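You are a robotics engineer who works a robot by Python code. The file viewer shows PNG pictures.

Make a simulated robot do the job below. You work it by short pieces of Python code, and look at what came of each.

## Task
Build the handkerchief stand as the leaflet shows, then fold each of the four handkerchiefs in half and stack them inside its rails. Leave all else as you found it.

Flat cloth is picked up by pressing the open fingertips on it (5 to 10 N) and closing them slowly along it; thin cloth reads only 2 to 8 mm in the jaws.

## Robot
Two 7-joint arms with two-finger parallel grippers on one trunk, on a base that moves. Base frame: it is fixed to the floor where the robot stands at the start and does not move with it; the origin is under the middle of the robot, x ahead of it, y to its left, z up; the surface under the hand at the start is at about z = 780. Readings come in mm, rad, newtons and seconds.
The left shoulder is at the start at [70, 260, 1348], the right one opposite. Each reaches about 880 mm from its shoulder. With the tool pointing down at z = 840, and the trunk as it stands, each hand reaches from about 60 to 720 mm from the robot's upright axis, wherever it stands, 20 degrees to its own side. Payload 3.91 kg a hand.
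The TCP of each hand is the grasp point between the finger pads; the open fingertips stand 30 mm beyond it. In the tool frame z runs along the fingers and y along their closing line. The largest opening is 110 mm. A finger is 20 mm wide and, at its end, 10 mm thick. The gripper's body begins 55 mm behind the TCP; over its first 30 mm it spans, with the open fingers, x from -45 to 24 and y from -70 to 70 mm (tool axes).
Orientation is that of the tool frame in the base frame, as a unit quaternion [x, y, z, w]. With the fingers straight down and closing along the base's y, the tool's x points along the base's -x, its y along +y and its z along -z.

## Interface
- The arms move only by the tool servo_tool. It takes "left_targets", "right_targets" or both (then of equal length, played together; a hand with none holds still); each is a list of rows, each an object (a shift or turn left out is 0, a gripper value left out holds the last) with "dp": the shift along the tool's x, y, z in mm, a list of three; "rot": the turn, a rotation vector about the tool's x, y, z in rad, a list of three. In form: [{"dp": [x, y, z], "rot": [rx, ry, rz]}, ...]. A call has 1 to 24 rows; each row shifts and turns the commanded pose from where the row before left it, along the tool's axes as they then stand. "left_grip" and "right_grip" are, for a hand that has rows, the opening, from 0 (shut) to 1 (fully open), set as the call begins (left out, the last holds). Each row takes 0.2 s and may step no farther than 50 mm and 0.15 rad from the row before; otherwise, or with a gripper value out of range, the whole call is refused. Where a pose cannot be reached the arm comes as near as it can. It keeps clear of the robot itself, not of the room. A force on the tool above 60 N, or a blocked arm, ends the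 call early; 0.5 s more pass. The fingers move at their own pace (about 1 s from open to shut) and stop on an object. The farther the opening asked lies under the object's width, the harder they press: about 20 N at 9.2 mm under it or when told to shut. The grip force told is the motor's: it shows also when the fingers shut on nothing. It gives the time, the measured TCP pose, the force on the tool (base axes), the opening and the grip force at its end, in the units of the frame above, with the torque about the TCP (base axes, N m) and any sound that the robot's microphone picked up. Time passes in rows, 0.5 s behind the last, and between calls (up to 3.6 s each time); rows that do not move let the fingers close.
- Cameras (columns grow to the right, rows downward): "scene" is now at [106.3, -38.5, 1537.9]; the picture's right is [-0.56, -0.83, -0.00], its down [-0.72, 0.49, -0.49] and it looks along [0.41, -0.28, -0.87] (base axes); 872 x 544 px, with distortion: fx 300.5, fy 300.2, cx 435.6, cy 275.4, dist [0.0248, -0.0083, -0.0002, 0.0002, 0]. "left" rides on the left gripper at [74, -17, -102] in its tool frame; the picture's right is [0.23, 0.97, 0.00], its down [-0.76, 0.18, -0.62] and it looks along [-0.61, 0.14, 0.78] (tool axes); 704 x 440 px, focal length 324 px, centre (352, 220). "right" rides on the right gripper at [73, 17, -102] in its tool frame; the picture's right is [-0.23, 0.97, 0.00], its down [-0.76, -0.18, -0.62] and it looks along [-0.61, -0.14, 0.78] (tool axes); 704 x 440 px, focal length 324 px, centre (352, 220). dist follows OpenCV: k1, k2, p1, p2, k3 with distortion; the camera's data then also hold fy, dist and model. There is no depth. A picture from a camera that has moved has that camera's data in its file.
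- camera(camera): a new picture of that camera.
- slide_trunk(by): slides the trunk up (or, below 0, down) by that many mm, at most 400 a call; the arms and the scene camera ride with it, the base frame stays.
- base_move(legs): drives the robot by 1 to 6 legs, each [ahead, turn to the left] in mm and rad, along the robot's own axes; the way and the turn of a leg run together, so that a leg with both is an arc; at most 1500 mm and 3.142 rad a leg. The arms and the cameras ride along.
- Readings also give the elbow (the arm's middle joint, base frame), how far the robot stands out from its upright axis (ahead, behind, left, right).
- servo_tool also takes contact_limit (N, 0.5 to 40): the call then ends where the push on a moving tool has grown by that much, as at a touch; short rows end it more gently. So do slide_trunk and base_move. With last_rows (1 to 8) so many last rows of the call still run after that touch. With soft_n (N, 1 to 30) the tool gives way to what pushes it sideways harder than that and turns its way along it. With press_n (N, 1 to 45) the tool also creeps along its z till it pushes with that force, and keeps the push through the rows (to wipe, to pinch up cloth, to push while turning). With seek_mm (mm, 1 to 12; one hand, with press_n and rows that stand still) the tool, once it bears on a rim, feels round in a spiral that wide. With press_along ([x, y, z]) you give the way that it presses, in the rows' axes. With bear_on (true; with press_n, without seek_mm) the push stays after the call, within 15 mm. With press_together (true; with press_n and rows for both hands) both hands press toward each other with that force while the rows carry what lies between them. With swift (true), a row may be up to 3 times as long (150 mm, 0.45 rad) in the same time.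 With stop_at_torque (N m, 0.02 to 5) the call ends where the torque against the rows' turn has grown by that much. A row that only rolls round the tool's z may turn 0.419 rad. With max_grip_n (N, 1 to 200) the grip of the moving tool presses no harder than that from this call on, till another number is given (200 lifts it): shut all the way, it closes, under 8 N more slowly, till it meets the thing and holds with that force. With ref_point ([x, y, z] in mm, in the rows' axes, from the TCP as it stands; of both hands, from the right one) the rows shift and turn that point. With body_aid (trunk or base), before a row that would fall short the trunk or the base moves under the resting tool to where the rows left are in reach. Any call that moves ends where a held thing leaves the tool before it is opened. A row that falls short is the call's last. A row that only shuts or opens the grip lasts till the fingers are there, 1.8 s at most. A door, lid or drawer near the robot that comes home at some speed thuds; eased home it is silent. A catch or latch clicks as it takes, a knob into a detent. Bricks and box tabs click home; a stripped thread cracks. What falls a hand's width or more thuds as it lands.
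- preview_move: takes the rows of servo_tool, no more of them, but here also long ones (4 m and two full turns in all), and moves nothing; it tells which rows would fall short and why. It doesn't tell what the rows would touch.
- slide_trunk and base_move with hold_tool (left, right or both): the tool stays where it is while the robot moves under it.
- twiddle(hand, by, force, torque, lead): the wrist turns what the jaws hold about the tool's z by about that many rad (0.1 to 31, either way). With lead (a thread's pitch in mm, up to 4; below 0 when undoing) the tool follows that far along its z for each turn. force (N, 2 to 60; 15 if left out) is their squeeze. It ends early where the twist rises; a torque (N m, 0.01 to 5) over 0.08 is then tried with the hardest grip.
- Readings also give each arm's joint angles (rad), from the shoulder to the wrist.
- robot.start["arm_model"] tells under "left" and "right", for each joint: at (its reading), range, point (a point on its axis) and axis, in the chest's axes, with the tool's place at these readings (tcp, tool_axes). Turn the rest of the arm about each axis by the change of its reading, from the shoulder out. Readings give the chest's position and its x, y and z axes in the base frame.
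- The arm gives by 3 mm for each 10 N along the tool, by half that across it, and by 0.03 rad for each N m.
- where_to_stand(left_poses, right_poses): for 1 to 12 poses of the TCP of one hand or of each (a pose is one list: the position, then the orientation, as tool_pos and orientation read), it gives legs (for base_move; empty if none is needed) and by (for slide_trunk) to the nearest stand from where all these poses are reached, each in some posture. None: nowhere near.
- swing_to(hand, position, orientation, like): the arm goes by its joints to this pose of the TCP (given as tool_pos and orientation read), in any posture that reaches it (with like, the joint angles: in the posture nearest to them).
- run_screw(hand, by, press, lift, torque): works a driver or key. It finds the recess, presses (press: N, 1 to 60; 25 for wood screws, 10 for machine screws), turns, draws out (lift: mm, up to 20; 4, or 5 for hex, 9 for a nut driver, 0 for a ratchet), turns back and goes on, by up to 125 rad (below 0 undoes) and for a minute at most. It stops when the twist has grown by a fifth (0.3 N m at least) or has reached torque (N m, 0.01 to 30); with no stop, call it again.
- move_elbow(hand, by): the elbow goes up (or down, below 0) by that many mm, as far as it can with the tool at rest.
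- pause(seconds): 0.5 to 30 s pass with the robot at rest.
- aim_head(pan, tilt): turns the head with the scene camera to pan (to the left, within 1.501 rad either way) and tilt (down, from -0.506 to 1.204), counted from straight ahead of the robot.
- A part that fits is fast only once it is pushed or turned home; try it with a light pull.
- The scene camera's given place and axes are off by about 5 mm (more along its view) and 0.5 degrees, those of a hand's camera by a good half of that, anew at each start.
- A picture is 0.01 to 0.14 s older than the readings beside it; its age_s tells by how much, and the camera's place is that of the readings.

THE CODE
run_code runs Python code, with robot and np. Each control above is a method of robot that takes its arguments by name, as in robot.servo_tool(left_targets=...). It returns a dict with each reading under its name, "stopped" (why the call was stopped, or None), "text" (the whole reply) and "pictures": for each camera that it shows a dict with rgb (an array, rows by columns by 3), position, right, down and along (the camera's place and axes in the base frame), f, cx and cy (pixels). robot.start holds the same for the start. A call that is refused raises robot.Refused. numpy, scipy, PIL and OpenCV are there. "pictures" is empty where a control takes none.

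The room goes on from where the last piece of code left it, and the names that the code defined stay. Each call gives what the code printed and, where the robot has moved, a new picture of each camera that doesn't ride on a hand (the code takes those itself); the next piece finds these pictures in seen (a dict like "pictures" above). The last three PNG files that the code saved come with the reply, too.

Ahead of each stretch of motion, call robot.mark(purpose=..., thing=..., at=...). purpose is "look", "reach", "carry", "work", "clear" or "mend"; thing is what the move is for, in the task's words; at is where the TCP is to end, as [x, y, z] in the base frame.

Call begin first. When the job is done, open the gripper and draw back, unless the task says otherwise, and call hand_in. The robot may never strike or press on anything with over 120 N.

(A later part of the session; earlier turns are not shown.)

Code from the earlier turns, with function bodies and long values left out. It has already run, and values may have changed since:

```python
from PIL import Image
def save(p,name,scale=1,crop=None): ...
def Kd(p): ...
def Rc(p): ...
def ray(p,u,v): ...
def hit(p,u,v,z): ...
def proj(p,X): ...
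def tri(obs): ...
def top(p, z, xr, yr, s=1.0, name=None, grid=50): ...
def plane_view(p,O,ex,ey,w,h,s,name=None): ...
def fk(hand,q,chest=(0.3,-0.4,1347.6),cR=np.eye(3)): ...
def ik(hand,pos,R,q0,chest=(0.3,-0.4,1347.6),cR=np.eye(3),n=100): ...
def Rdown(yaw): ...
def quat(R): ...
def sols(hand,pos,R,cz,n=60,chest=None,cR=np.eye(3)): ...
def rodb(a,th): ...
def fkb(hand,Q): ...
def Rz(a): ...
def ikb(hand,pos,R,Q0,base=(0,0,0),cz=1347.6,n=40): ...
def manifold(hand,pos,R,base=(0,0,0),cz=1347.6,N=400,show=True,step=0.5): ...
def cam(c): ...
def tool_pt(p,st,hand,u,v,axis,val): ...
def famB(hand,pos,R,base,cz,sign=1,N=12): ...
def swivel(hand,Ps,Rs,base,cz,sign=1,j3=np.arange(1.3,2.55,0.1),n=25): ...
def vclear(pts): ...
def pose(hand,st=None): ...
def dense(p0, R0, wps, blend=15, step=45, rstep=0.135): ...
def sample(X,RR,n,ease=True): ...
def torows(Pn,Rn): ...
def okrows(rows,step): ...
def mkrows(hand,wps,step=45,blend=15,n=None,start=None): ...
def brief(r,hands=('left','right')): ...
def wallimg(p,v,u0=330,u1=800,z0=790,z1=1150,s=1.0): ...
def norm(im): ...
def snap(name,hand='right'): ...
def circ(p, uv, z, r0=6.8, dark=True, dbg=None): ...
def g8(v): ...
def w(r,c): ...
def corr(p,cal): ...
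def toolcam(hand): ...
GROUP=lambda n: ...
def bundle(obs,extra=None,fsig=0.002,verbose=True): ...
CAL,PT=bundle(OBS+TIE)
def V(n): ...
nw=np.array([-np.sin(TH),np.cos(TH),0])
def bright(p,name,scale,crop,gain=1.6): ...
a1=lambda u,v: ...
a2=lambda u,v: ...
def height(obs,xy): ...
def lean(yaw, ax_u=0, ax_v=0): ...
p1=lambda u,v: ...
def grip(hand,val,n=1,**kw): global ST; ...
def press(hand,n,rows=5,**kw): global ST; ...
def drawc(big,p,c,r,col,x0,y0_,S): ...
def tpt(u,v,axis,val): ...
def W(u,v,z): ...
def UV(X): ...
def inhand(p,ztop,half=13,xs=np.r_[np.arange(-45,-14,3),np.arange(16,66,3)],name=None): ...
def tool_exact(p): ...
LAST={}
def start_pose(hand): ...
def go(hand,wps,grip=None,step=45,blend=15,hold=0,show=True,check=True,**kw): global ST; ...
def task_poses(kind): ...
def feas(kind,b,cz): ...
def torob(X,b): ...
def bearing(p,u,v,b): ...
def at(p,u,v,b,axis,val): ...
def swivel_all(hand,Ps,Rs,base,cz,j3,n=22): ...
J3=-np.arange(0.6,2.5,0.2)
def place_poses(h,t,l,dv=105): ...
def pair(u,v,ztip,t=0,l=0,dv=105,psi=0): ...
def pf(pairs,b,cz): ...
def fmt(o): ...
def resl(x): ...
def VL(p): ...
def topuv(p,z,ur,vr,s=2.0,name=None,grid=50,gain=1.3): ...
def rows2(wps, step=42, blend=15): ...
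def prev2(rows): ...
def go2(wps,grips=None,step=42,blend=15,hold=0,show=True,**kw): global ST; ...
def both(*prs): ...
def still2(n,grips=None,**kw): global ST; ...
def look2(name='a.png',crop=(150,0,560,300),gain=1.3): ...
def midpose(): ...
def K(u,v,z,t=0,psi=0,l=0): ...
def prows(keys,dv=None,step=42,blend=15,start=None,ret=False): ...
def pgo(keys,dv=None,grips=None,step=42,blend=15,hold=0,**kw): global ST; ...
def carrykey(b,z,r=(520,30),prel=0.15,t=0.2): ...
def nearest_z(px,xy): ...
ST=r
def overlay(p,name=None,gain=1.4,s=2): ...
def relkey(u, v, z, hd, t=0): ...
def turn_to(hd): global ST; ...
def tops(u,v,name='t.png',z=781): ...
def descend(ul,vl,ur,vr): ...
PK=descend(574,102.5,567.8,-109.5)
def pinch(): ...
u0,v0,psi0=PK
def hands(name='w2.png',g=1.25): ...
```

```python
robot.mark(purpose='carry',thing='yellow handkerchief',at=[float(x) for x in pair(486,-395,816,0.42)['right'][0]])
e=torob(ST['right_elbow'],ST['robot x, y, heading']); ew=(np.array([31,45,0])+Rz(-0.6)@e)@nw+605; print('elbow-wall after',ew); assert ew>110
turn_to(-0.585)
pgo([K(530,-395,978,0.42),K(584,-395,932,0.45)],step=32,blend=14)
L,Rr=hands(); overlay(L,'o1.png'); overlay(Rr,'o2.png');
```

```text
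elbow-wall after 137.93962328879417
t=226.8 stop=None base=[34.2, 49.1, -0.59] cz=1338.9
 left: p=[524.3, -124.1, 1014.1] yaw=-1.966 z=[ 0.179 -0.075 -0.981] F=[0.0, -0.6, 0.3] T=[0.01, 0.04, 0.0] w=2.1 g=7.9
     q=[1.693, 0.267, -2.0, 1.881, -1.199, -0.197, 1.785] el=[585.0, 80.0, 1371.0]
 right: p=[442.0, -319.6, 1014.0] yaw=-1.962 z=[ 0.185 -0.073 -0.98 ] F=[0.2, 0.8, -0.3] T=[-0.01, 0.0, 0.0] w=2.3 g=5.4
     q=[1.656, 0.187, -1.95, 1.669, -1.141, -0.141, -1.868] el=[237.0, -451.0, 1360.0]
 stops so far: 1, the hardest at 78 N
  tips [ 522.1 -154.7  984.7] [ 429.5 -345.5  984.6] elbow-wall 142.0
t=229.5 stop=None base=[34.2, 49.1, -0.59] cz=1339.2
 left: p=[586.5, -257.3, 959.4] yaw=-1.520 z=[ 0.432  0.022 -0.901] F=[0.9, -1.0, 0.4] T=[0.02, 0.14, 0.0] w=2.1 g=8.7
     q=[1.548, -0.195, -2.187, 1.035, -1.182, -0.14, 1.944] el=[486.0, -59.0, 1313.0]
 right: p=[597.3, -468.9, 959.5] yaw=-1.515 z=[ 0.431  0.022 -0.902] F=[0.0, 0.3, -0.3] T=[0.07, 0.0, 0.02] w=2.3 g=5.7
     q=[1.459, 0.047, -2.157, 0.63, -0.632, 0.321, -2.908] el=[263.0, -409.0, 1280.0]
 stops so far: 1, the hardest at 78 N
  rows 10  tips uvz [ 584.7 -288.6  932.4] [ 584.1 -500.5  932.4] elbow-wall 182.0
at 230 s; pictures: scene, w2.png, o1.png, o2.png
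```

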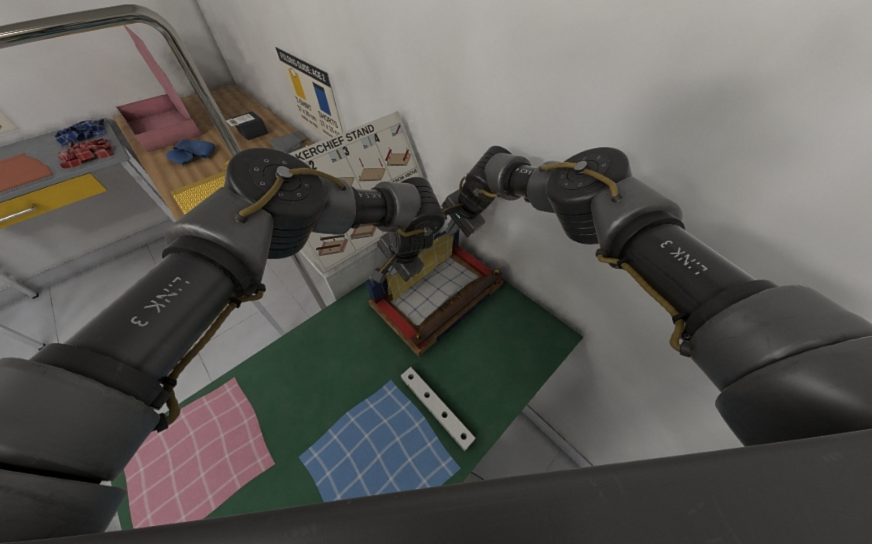

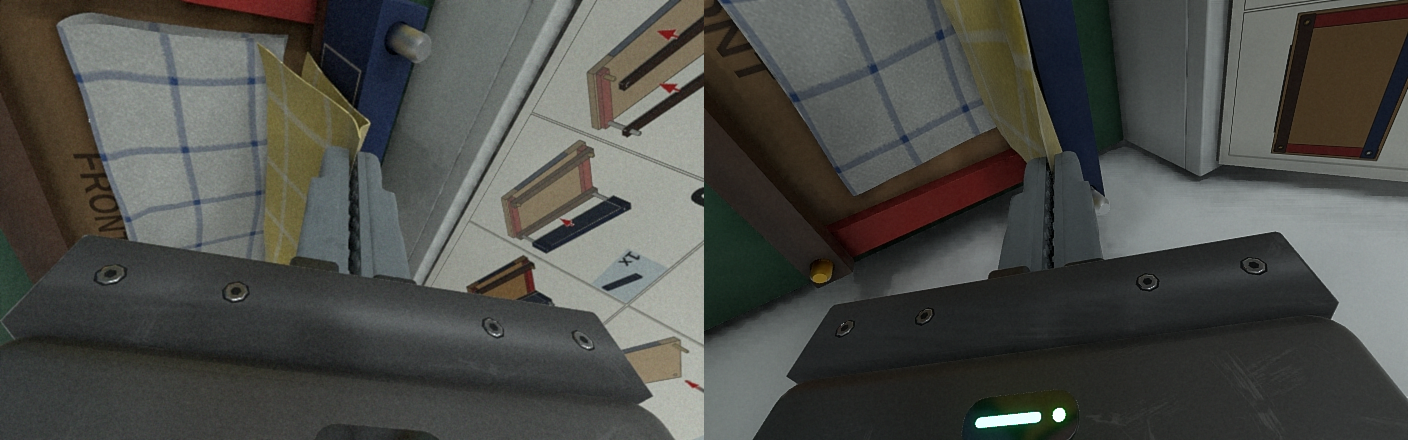

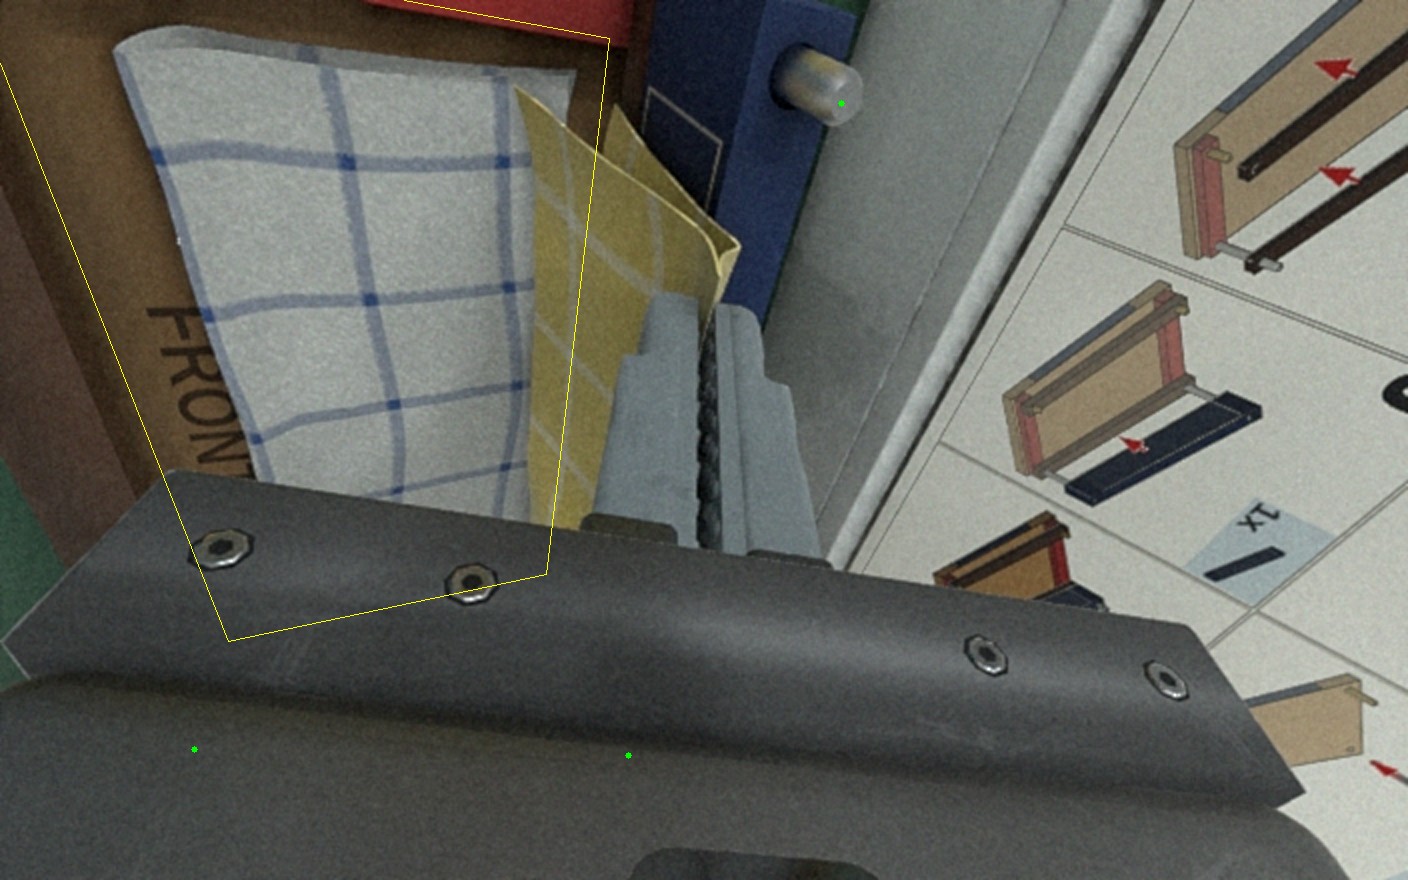

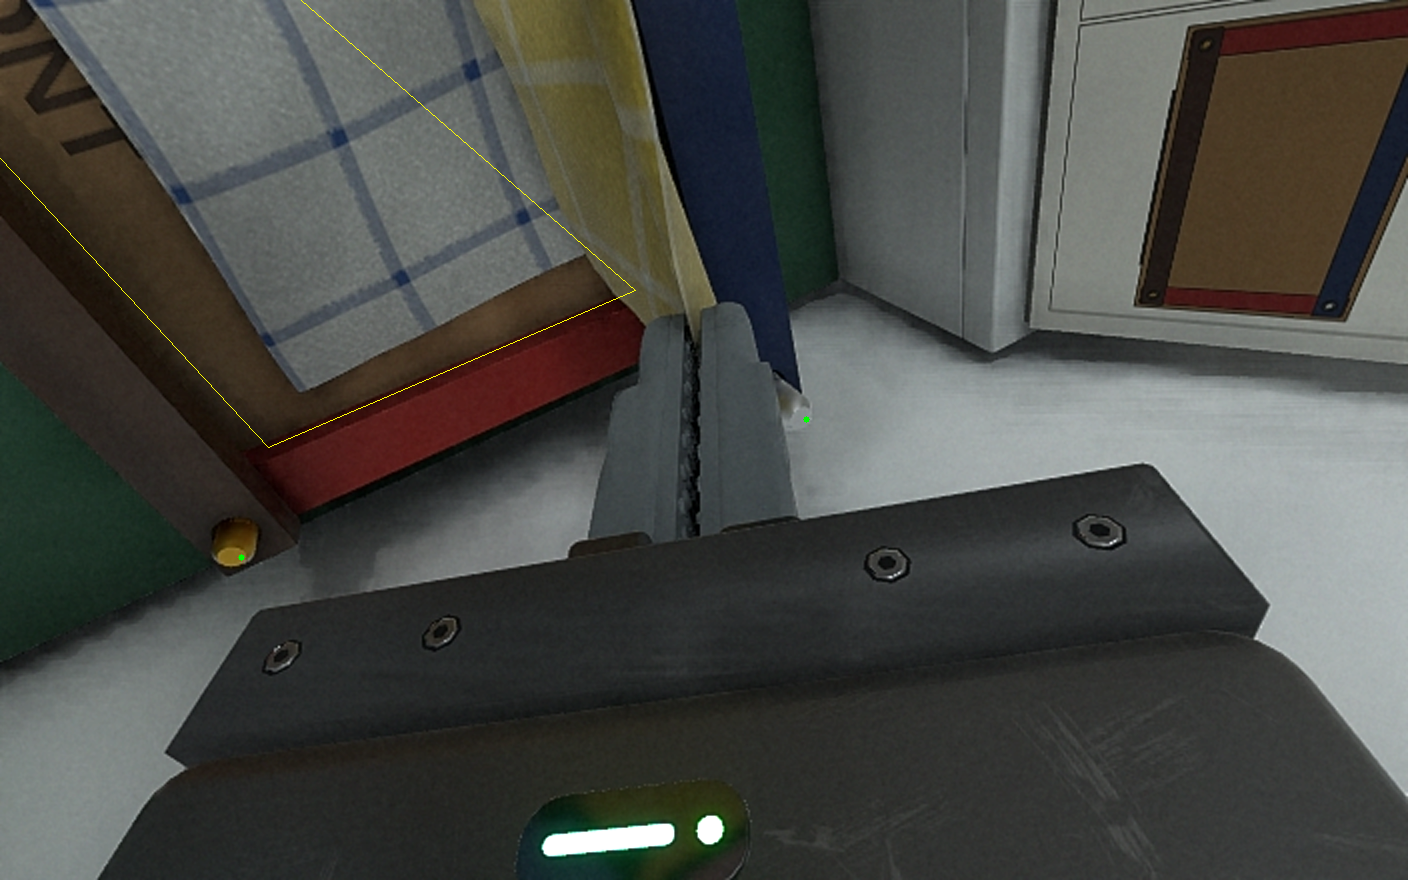

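```python
pgo([K(596,-395,925,0.45)],dv=104.8,step=8)
L,Rr=hands(); overlay(L,'o1.png'); overlay(Rr,'o2.png');
```

```text
t=231.0 stop=None base=[34.2, 49.1, -0.59] cz=1338.8
 left: p=[597.4, -258.2, 951.8] yaw=-1.519 z=[ 0.435  0.02  -0.9  ] F=[0.7, -0.3, 0.2] T=[0.03, 0.11, 0.02] w=2.1 g=8.0
     q=[1.503, -0.178, -2.128, 0.965, -1.199, -0.192, 1.862] el=[488.0, -55.0, 1298.0]
 right: p=[609.0, -467.8, 952.0] yaw=-1.515 z=[ 0.432  0.023 -0.901] F=[0.1, 0.4, 0.0] T=[-0.03, 0.03, -0.04] w=2.3 g=5.4
     q=[1.414, -0.038, -2.22, 0.445, -0.611, 0.428, -2.909] el=[276.0, -380.0, 1261.0]
 stops so far: 1, the hardest at 78 N
  rows 2  tips uvz [ 595.7 -290.2  924.8] [ 595.9 -500.   925. ] elbow-wall 211.0
at 231 s; pictures: scene, w2.png, o1.png, o2.png
```

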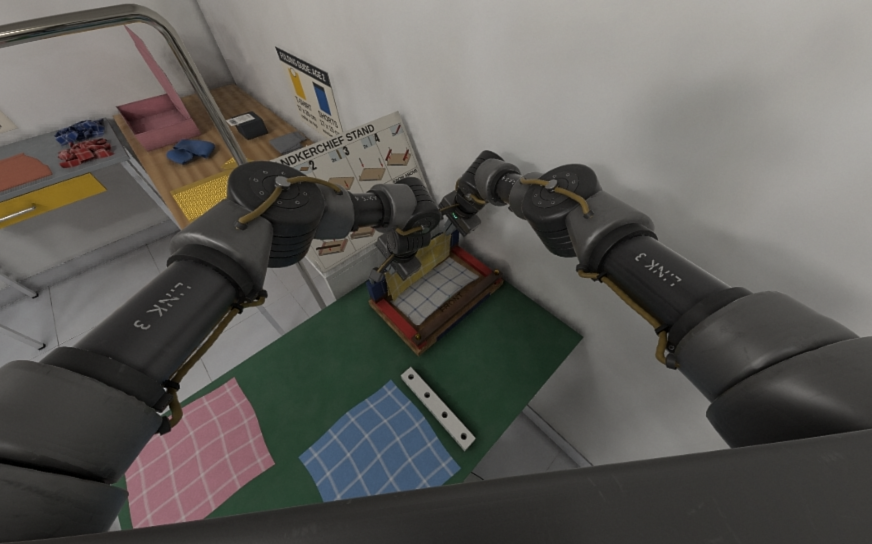

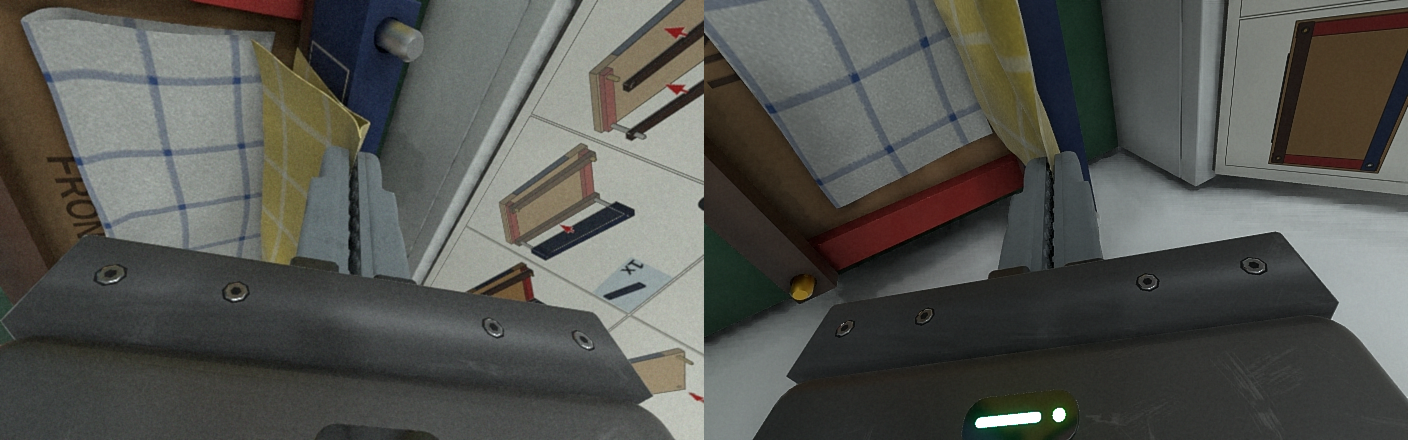

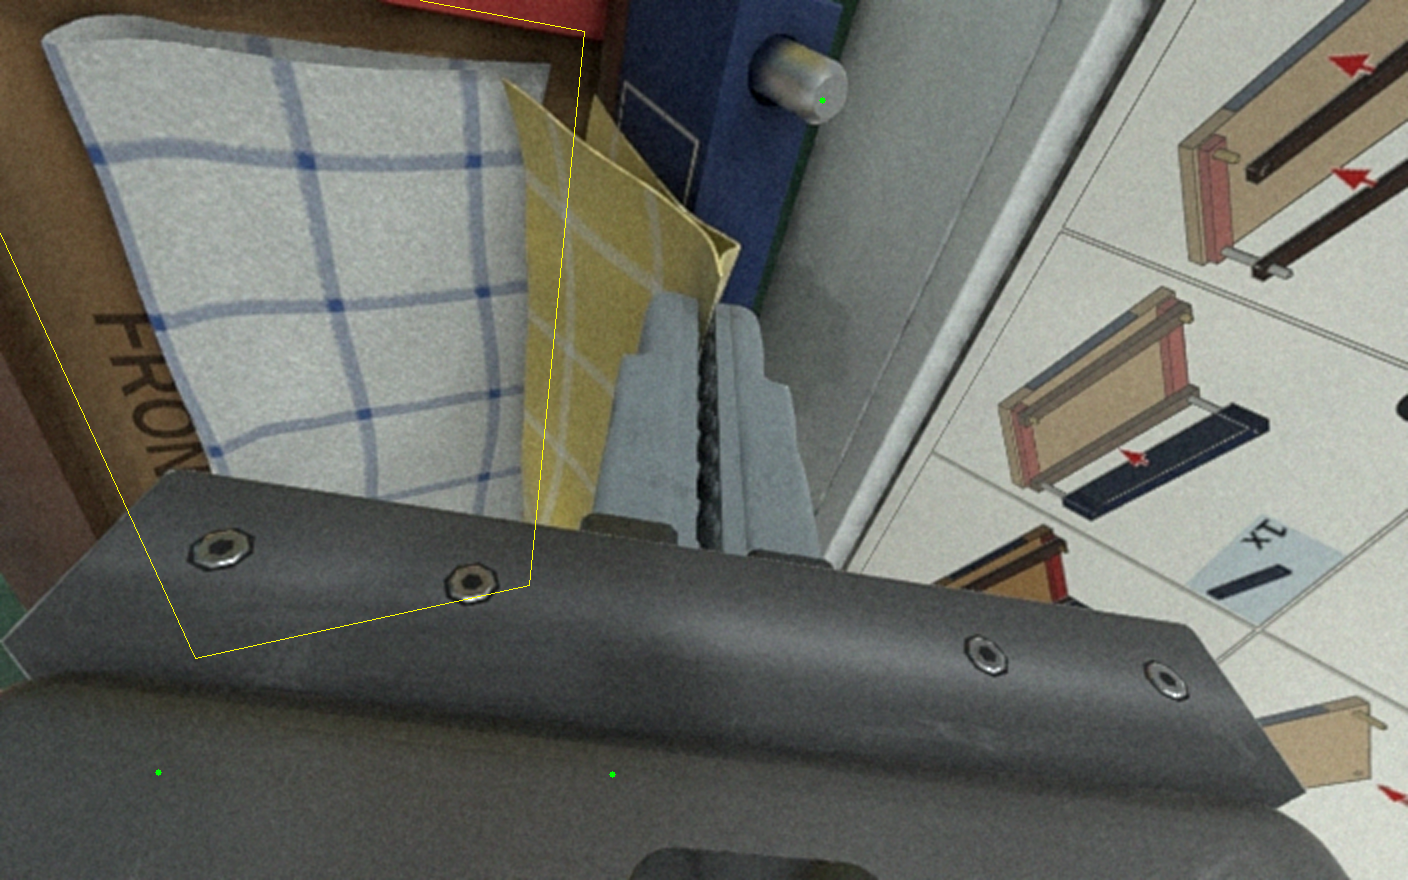

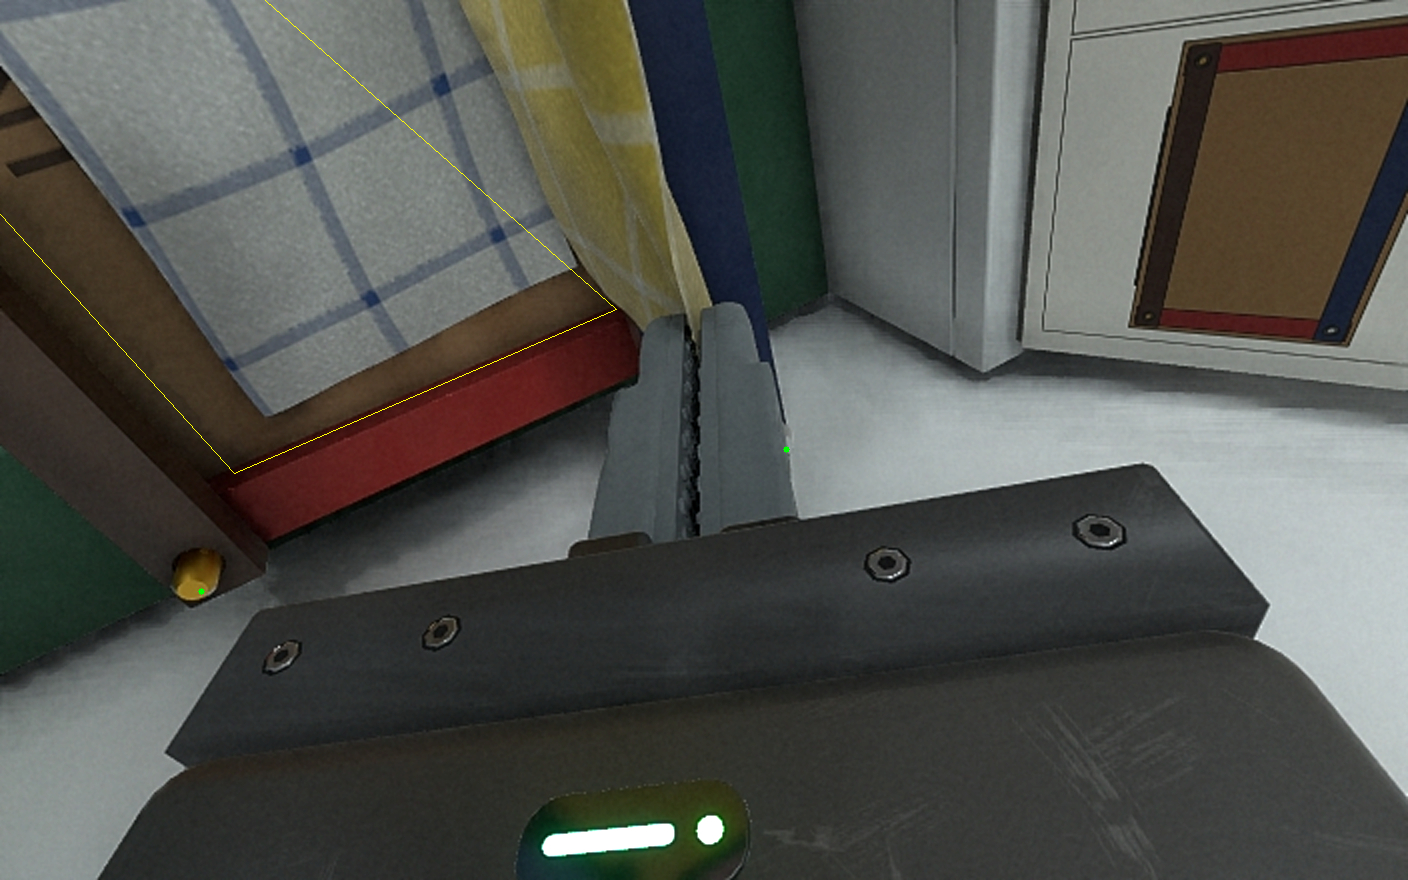

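```python
pgo([K(590,-395,916,0.45),K(558,-395,905,0.45),K(484,-395,816,0.40)],step=18,blend=4)
L,Rr=hands(); overlay(L,'o1.png'); overlay(Rr,'o2.png');
```

```text
t=234.0 stop=None base=[34.2, 49.1, -0.59] cz=1338.3
 left: p=[487.7, -263.7, 843.6] yaw=-1.511 z=[ 0.392  0.024 -0.92 ] F=[0.5, -0.6, 0.8] T=[0.06, 0.1, 0.02] w=2.1 g=8.1
     q=[1.237, -0.312, -2.089, 0.843, -1.192, -0.361, 1.916] el=[429.0, -74.0, 1209.0]
 right: p=[498.9, -473.3, 843.1] yaw=-1.517 z=[ 0.395  0.018 -0.919] F=[0.1, 0.5, 0.0] T=[-0.03, 0.02, -0.04] w=2.3 g=6.1
     q=[1.314, 0.257, -2.154, 0.946, -0.494, 0.063, -2.927] el=[204.0, -464.0, 1228.0]
 stops so far: 1, the hardest at 78 N
  rows 10  tips uvz [ 484.5 -289.6  816. ] [ 484.5 -499.6  815.5] elbow-wall 131.0
at 234 s; pictures: scene, w2.png, o1.png, o2.png
```

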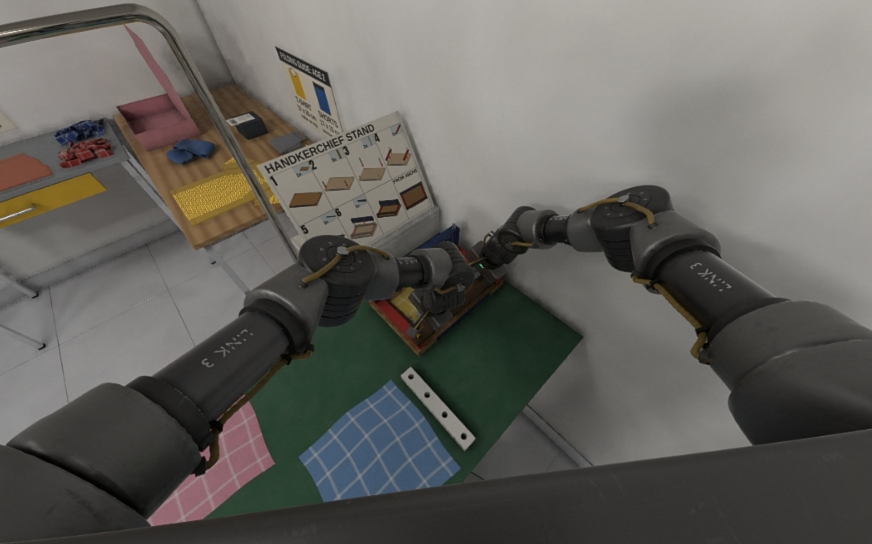

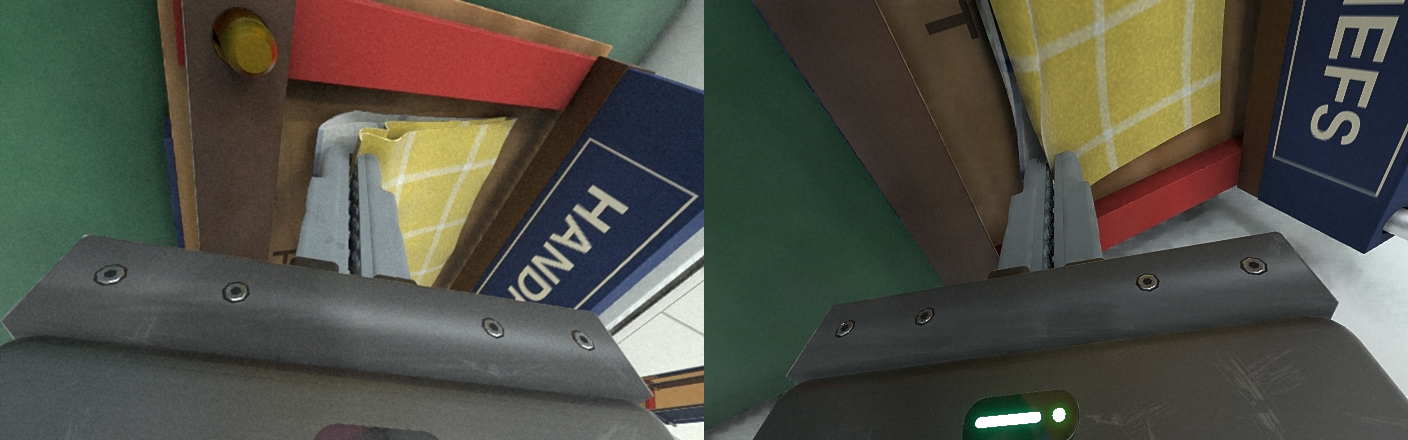

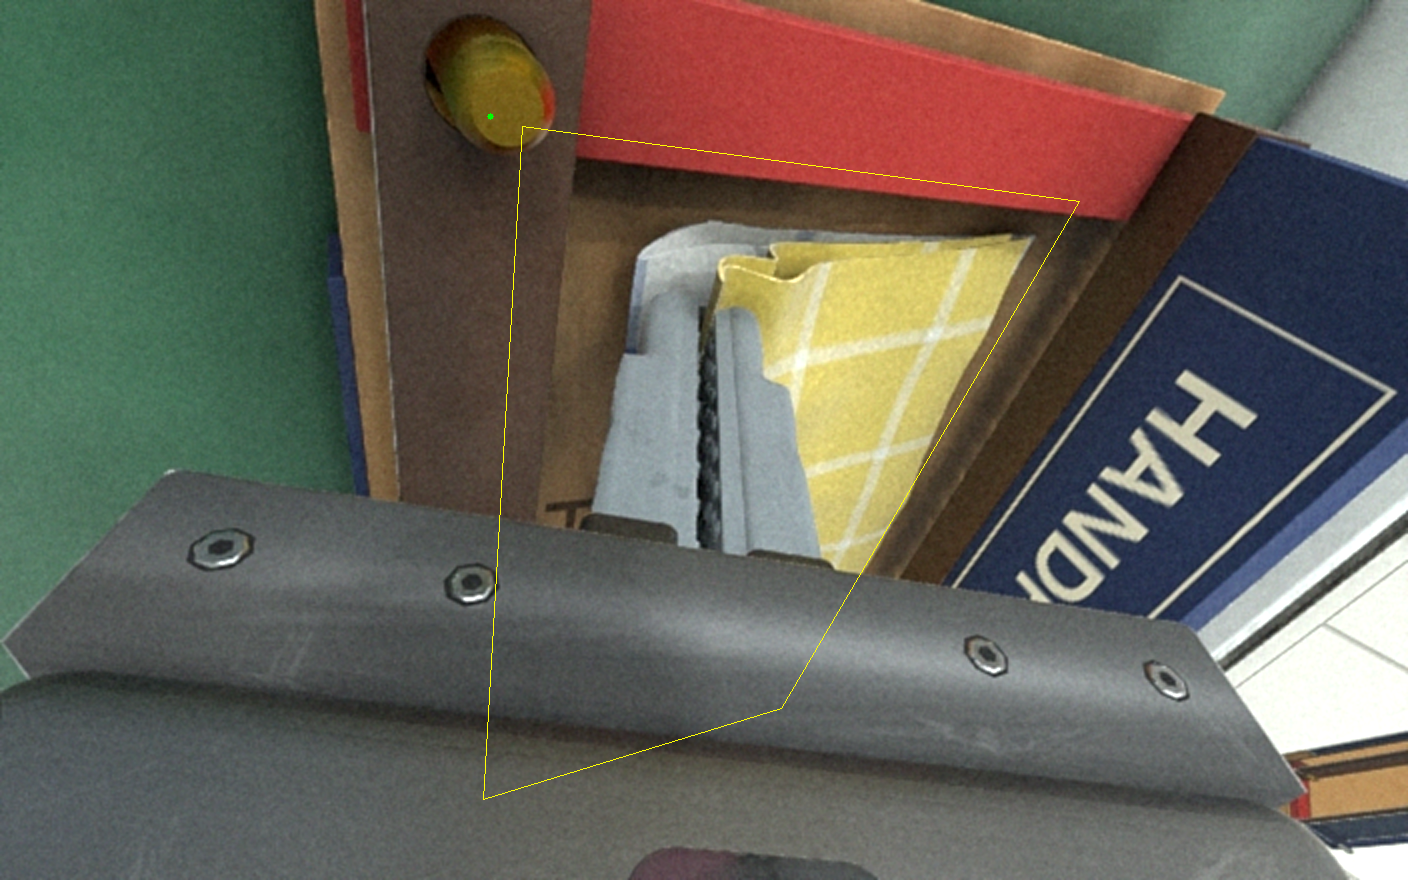

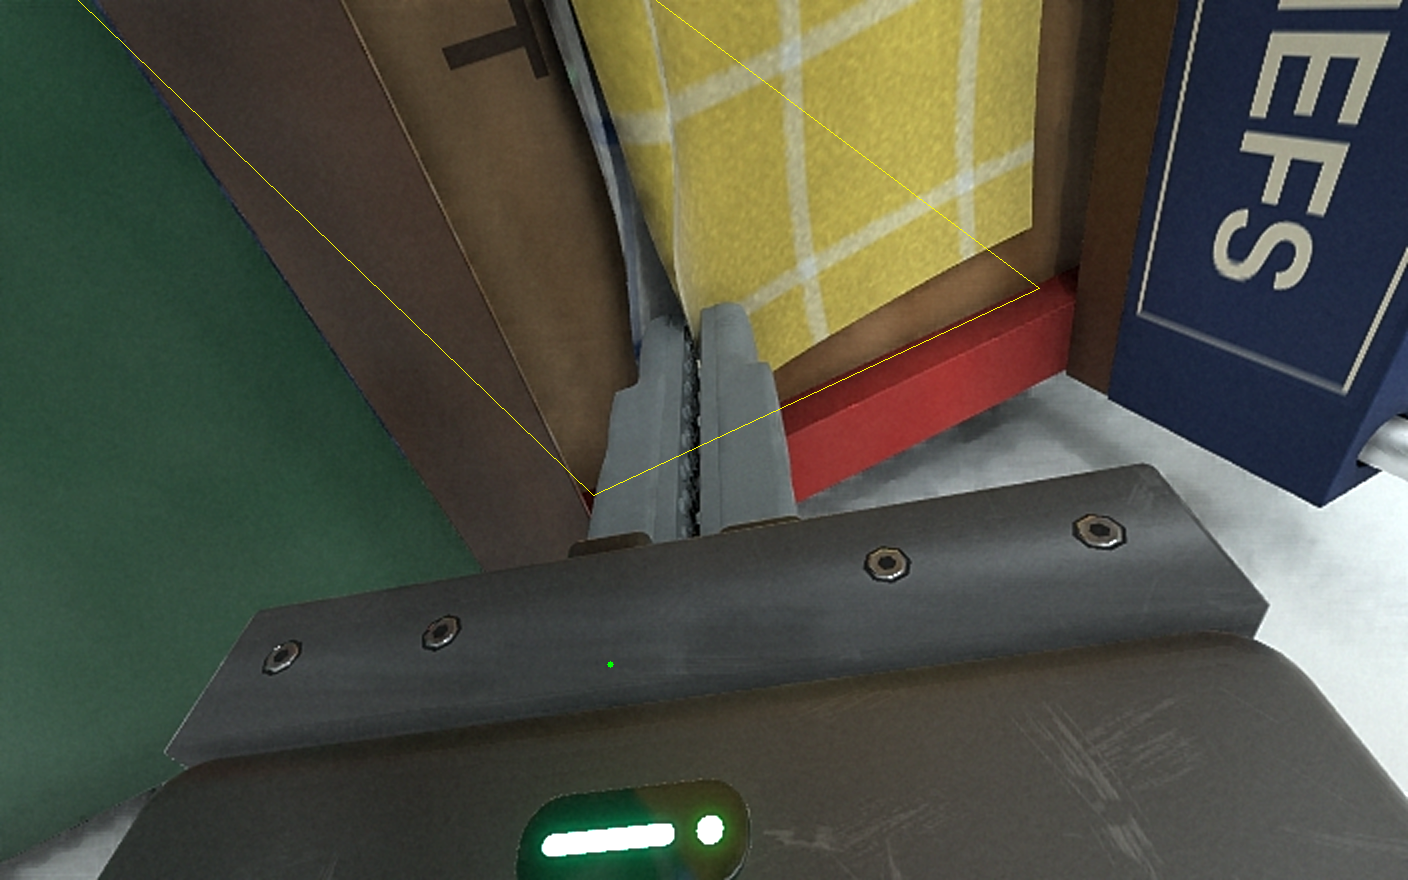

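```python
B=ST['robot x, y, heading']
def pathcheck(keys,start=None,base=None,cz=1340,dv=None):
    rows,PP=prows(keys,dv=dv,start=start); base=ST['robot x, y, heading'] if base is None else base
    for h in ('left','right'):
        mg,Q,pts=swivel_all(h,PP[h][0],PP[h][1],base,cz,J3); print('  ',h,fmt(mg.max(1)))
    print('   elbow-wall j3=-2.0',(pts[:,7,3]@nw+605).round(),' j3=-2.2',(pts[:,8,3]@nw+605).round())
    if start is None: print('  ',prev2(rows))
for uu in (570,480,420):
    print(uu); pathcheck([K(469,-395,850,0.40),K(480,-360,890,0.3,-0.1),relkey(uu,0,900,-0.1)],dv=106)
def mk(k): 
    return (k[0],k[1],106)
print('blue in'); pathcheck([K(293,-4,880)],start=mk(K(480,0,900)),base=(34,49,-0.1))
print('blue out'); pathcheck([K(293,-4,897,0,-0.03),K(400,-4,950,0.1,0),K(540,-4,988,0.2,0.05)],start=mk(K(293,-4,781,0,-0.03)),base=(34,49,-0.1))
```

```text
570
   left  0.23  0.21  0.18  0.29  0.37  0.37  0.37  0.37
   right  0.70  0.75  0.62  0.57  0.51  0.42  0.37  0.37
   elbow-wall j3=-2.0 [132. 114. 110. 121. 136. 154. 170. 180.]  j3=-2.2 [134. 118. 115. 128. 145. 163. 181. 190.]
   every row is in reach
480
   left  0.23  0.15  0.17  0.22  0.31  0.37  0.37  0.37  0.37  0.37
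   right  0.70  0.74  0.67  0.57  0.57  0.51  0.44  0.38  0.37  0.37
   elbow-wall j3=-2.0 [132. 117. 108. 112. 116. 119. 126. 135. 144. 150.]  j3=-2.2 [134. 121. 113. 119. 124. 129. 137. 148. 159. 165.]
   every row is in reach
420
   left  0.23  0.23  0.18  0.23  0.30  0.36  0.37  0.37  0.37  0.37  0.37
   right  0.70  0.75  0.66  0.57  0.57  0.52  0.45  0.39  0.37  0.37  0.37
   elbow-wall j3=-2.0 [132. 117. 108. 112. 111. 111. 114. 120. 128. 138. 143.]  j3=-2.2 [134. 120. 113. 119. 120. 121. 125. 132. 143. 153. 160.]
   every row is in reach
blue in
   left  0.37  0.37  0.37  0.36  0.28  0.23  0.20
   right  0.37  0.37  0.37  0.37  0.36  0.28  0.24
   elbow-wall j3=-2.0 [294. 288. 283. 282. 286. 293. 299.]  j3=-2.2 [315. 310. 306. 307. 311. 319. 325.]
blue out
   left  0.32  0.28  0.25  0.21  0.17  0.18  0.21  0.26  0.33  0.37  0.37  0.37
   right  0.37  0.35  0.31  0.23  0.20  0.24  0.30  0.37  0.37  0.37  0.37  0.37
   elbow-wall j3=-2.0 [275. 279. 289. 300. 301. 295. 289. 284. 281. 282. 284. 287.]  j3=-2.2 [298. 302. 313. 326. 329. 322. 317. 311. 307. 306. 308. 310.]
at 234 s; pictures: scene
```

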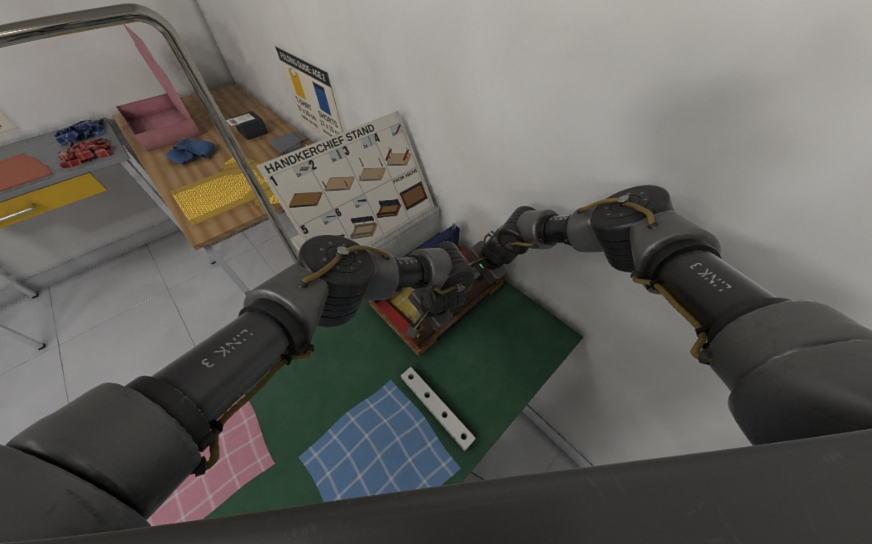

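```python
pgo([K(481,-395,820,0.39)],step=8)
robot.mark(purpose='clear',thing='yellow handkerchief',at=[float(x) for x in pair(480,-360,890,0.3)['right'][0]])
still2(1,grips=0.165); hands('w1.png')
pgo([K(469,-395,852,0.39),K(482,-360,892,0.3,-0.1),relkey(480,0,900,-0.1)],dv=106,step=36,blend=8)
L,Rr=hands(); s=cam('scene'); bright(s,'s.png',5,(350,220,530,380),1.5)
```

```text
t=234.7 stop=None base=[34.2, 49.1, -0.59] cz=1338.3
 left: p=[484.8, -264.7, 847.8] yaw=-1.510 z=[ 0.38   0.025 -0.925] F=[0.8, -0.6, 0.2] T=[0.09, 0.13, 0.02] w=2.1 g=8.2
     q=[1.246, -0.309, -2.077, 0.859, -1.201, -0.354, 1.922] el=[431.0, -74.0, 1212.0]
 right: p=[496.3, -472.7, 847.9] yaw=-1.518 z=[ 0.381  0.02  -0.924] F=[0.4, 0.1, -0.1] T=[-0.01, 0.04, -0.02] w=2.3 g=5.9
     q=[1.33, 0.26, -2.155, 0.962, -0.517, 0.068, -2.918] el=[204.0, -466.0, 1233.0]
 stops so far: 1, the hardest at 78 N
  rows 1  tips uvz [ 481.2 -290.3  820.1] [ 481.5 -498.8  820.2] elbow-wall 129.0
t=235.2 stop=None base=[34.2, 49.1, -0.59] cz=1338.3
 left: p=[484.6, -264.8, 847.5] yaw=-1.520 z=[ 0.38   0.021 -0.925] F=[0.7, -0.3, 0.3] T=[0.05, 0.11, 0.0] w=18.3 g=0.1
     q=[1.248, -0.307, -2.079, 0.866, -1.197, -0.356, 1.916] el=[432.0, -74.0, 1212.0]
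 right: p=[496.4, -472.9, 847.7] yaw=-1.517 z=[ 0.381  0.023 -0.924] F=[0.3, 0.4, -0.3] T=[-0.04, 0.03, -0.03] w=18.3 g=0.1
     q=[1.328, 0.26, -2.155, 0.96, -0.517, 0.068, -2.918] el=[204.0, -466.0, 1233.0]
 left_mean force: [0.79, -0.45, 0.19]
 right_mean force: [0.24, 0.26, -0.21]
 stops so far: 1, the hardest at 78 N
     uvz [ 469.6 -290.6  847.5] [ 470.2 -499.   847.7]
t=237.7 stop=None base=[34.2, 49.1, -0.59] cz=1339.2
 left: p=[459.6, -83.7, 930.7] yaw=-2.003 z=[ 0.004  0.    -1.   ] F=[0.6, -0.4, -0.1] T=[0.05, 0.1, 0.01] w=18.3 g=0.0
     q=[1.47, 0.29, -1.981, 1.899, -1.183, -0.234, 1.74] el=[586.0, 89.0, 1289.0]
 right: p=[371.1, -277.0, 930.7] yaw=-2.013 z=[ 0.  0. -1.] F=[0.3, 0.1, -0.4] T=[-0.01, 0.06, -0.01] w=18.3 g=0.0
     q=[1.478, 0.169, -1.972, 1.703, -1.168, -0.145, -1.765] el=[239.0, -445.0, 1292.0]
 stops so far: 1, the hardest at 78 N
  rows 10  tips uvz [ 454.5 -108.4  900.7] [ 355.6 -296.6  900.7] elbow-wall 148.0
at 238 s; pictures: scene, w1.png, w2.png, s.png
```

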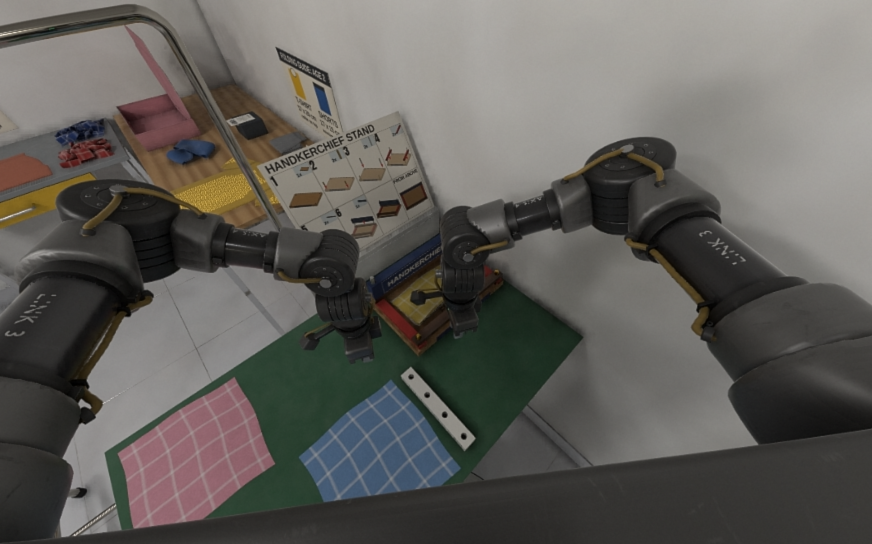

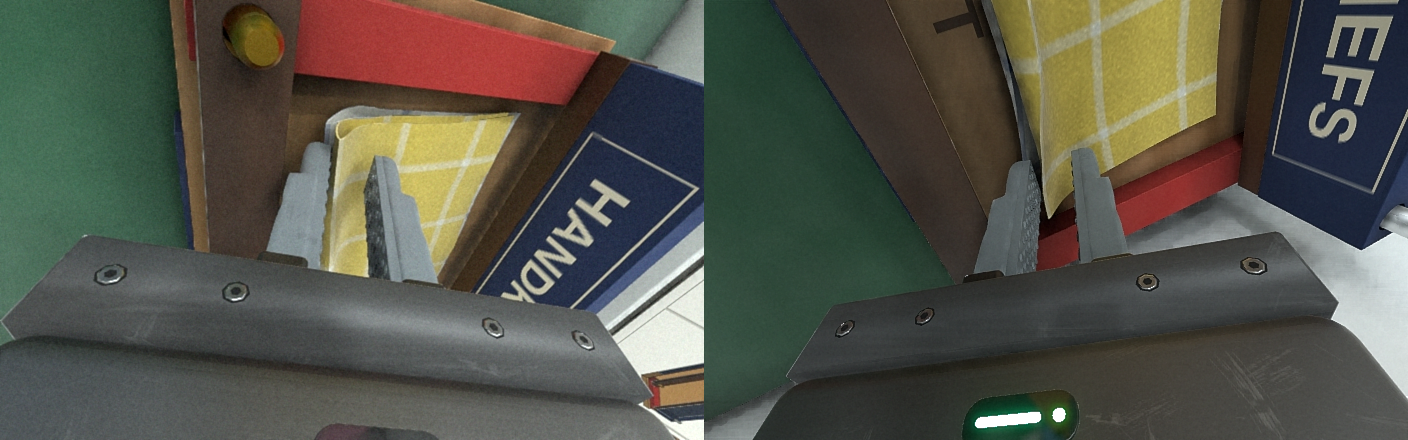

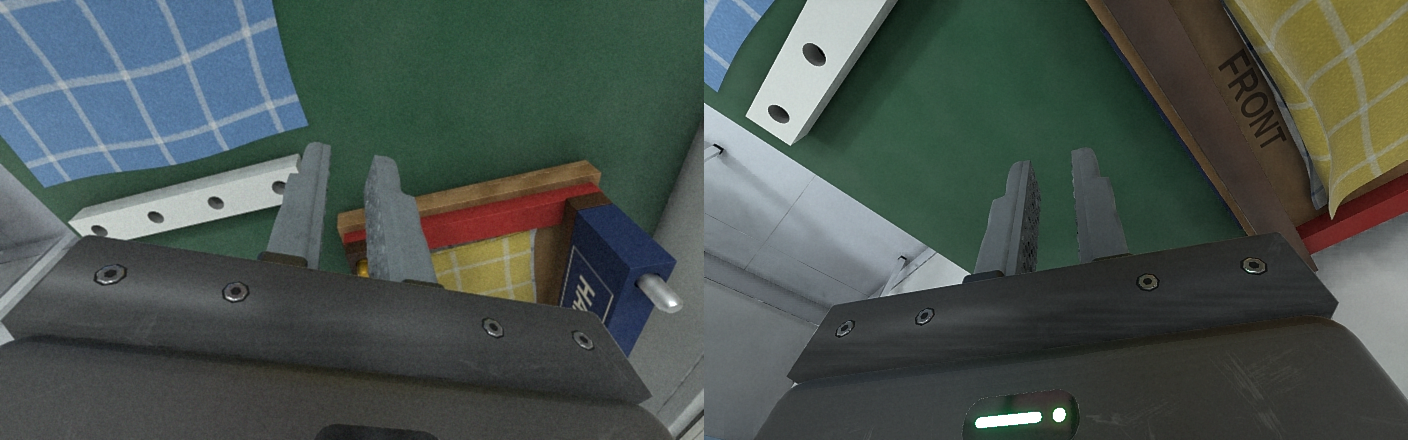

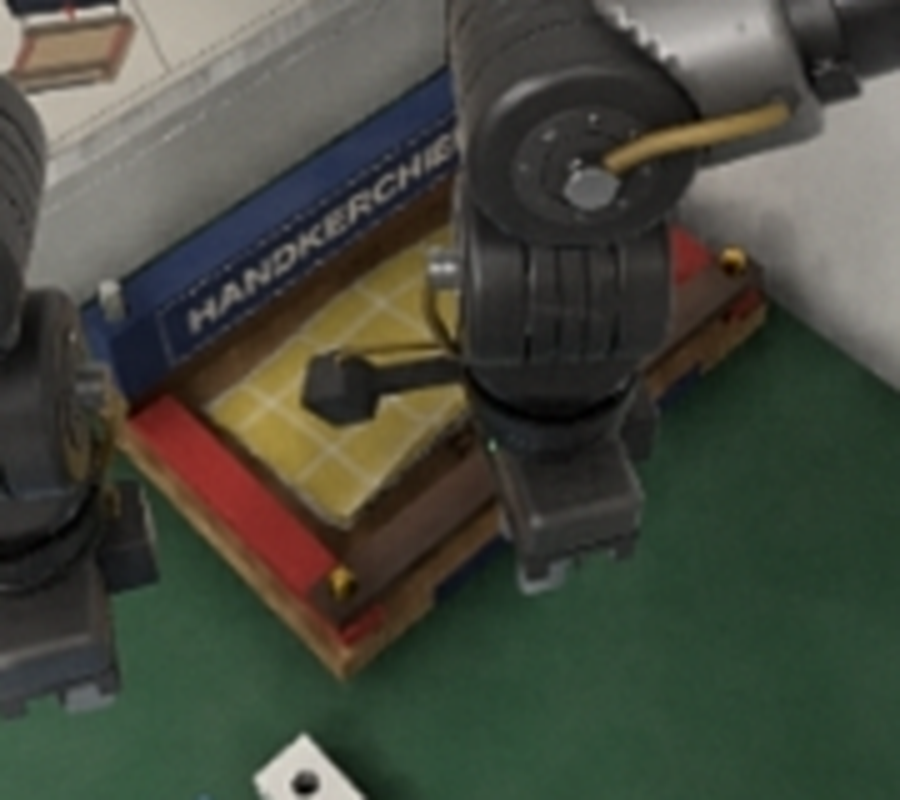

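```python
d=ray(Rr,628,219); o=np.array(Rr['position'])
for z in (810,815,820,825,830): print(z,UV(hit(Rr,628,219,z)).round(1),UV(hit(Rr,612,209,z-8)).round(1))
robot.mark(purpose='reach',thing='blue handkerchief',at=[float(x) for x in pair(293,-4,781,dv=106)['right'][0]])
turn_to(-0.1)
pgo([K(294,-3,875,0,-0.02)],dv=106,grips=0.36)
L,Rr=tops(293,-4)
```

```text
810 [ 475.  -539.2  810. ] [ 469.5 -527.1  802. ]
815 [ 473.5 -532.7  815. ] [ 468.2 -521.   807. ]
820 [ 472.  -526.1  820. ] [ 466.9 -514.9  812. ]
825 [ 470.6 -519.5  825. ] [ 465.6 -508.8  817. ]
830 [ 469.1 -512.9  830. ] [ 464.3 -502.7  822. ]
t=239.6 stop=None base=[31.9, 52.2, -0.098] cz=1339.0
 left: p=[471.8, 131.8, 930.0] yaw=-1.511 z=[ 0.002 -0.004 -1.   ] F=[0.4, -0.3, 0.2] T=[0.05, 0.07, -0.02] w=18.3 g=0.1
     q=[1.466, 0.293, -1.979, 1.895, -1.178, -0.234, 1.733] el=[501.0, 346.0, 1288.0]
 right: p=[485.1, -80.0, 930.5] yaw=-1.520 z=[-0.003 -0.    -1.   ] F=[0.3, 0.2, 0.1] T=[-0.02, 0.05, -0.01] w=18.3 g=0.1
     q=[1.478, 0.168, -1.972, 1.7, -1.169, -0.141, -1.768] el=[447.0, -289.0, 1292.0]
 stops so far: 1, the hardest at 78 N
  tips [478.3 106.  900. ] [ 480.  -106.1  900.5] elbow-wall 292.0
t=241.3 stop=None base=[31.9, 52.2, -0.1] cz=1339.1
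 left: p=[289.4, 119.1, 904.5] yaw=-1.534 z=[-0.001 -0.004 -1.   ] F=[0.1, -0.1, 0.0] T=[0.02, 0.04, -0.01] w=39.3 g=0.2
     q=[1.339, -0.014, -2.162, 2.295, -1.265, -0.56, 2.424] el=[487.0, 234.0, 1235.0]
 right: p=[297.1, -93.1, 904.7] yaw=-1.540 z=[ 0.004  0.001 -1.   ] F=[-0.1, 0.2, -0.2] T=[-0.02, -0.01, 0.01] w=39.3 g=0.0
     q=[1.372, 0.093, -2.157, 2.269, -1.215, -0.539, -1.133] el=[443.0, -263.0, 1247.0]
 stops so far: 1, the hardest at 78 N
  rows 6  tips uvz [295.4 103.2 874.5] [ 291.8 -109.   874.7] elbow-wall 318.0
at 241 s; pictures: scene, t.png
```

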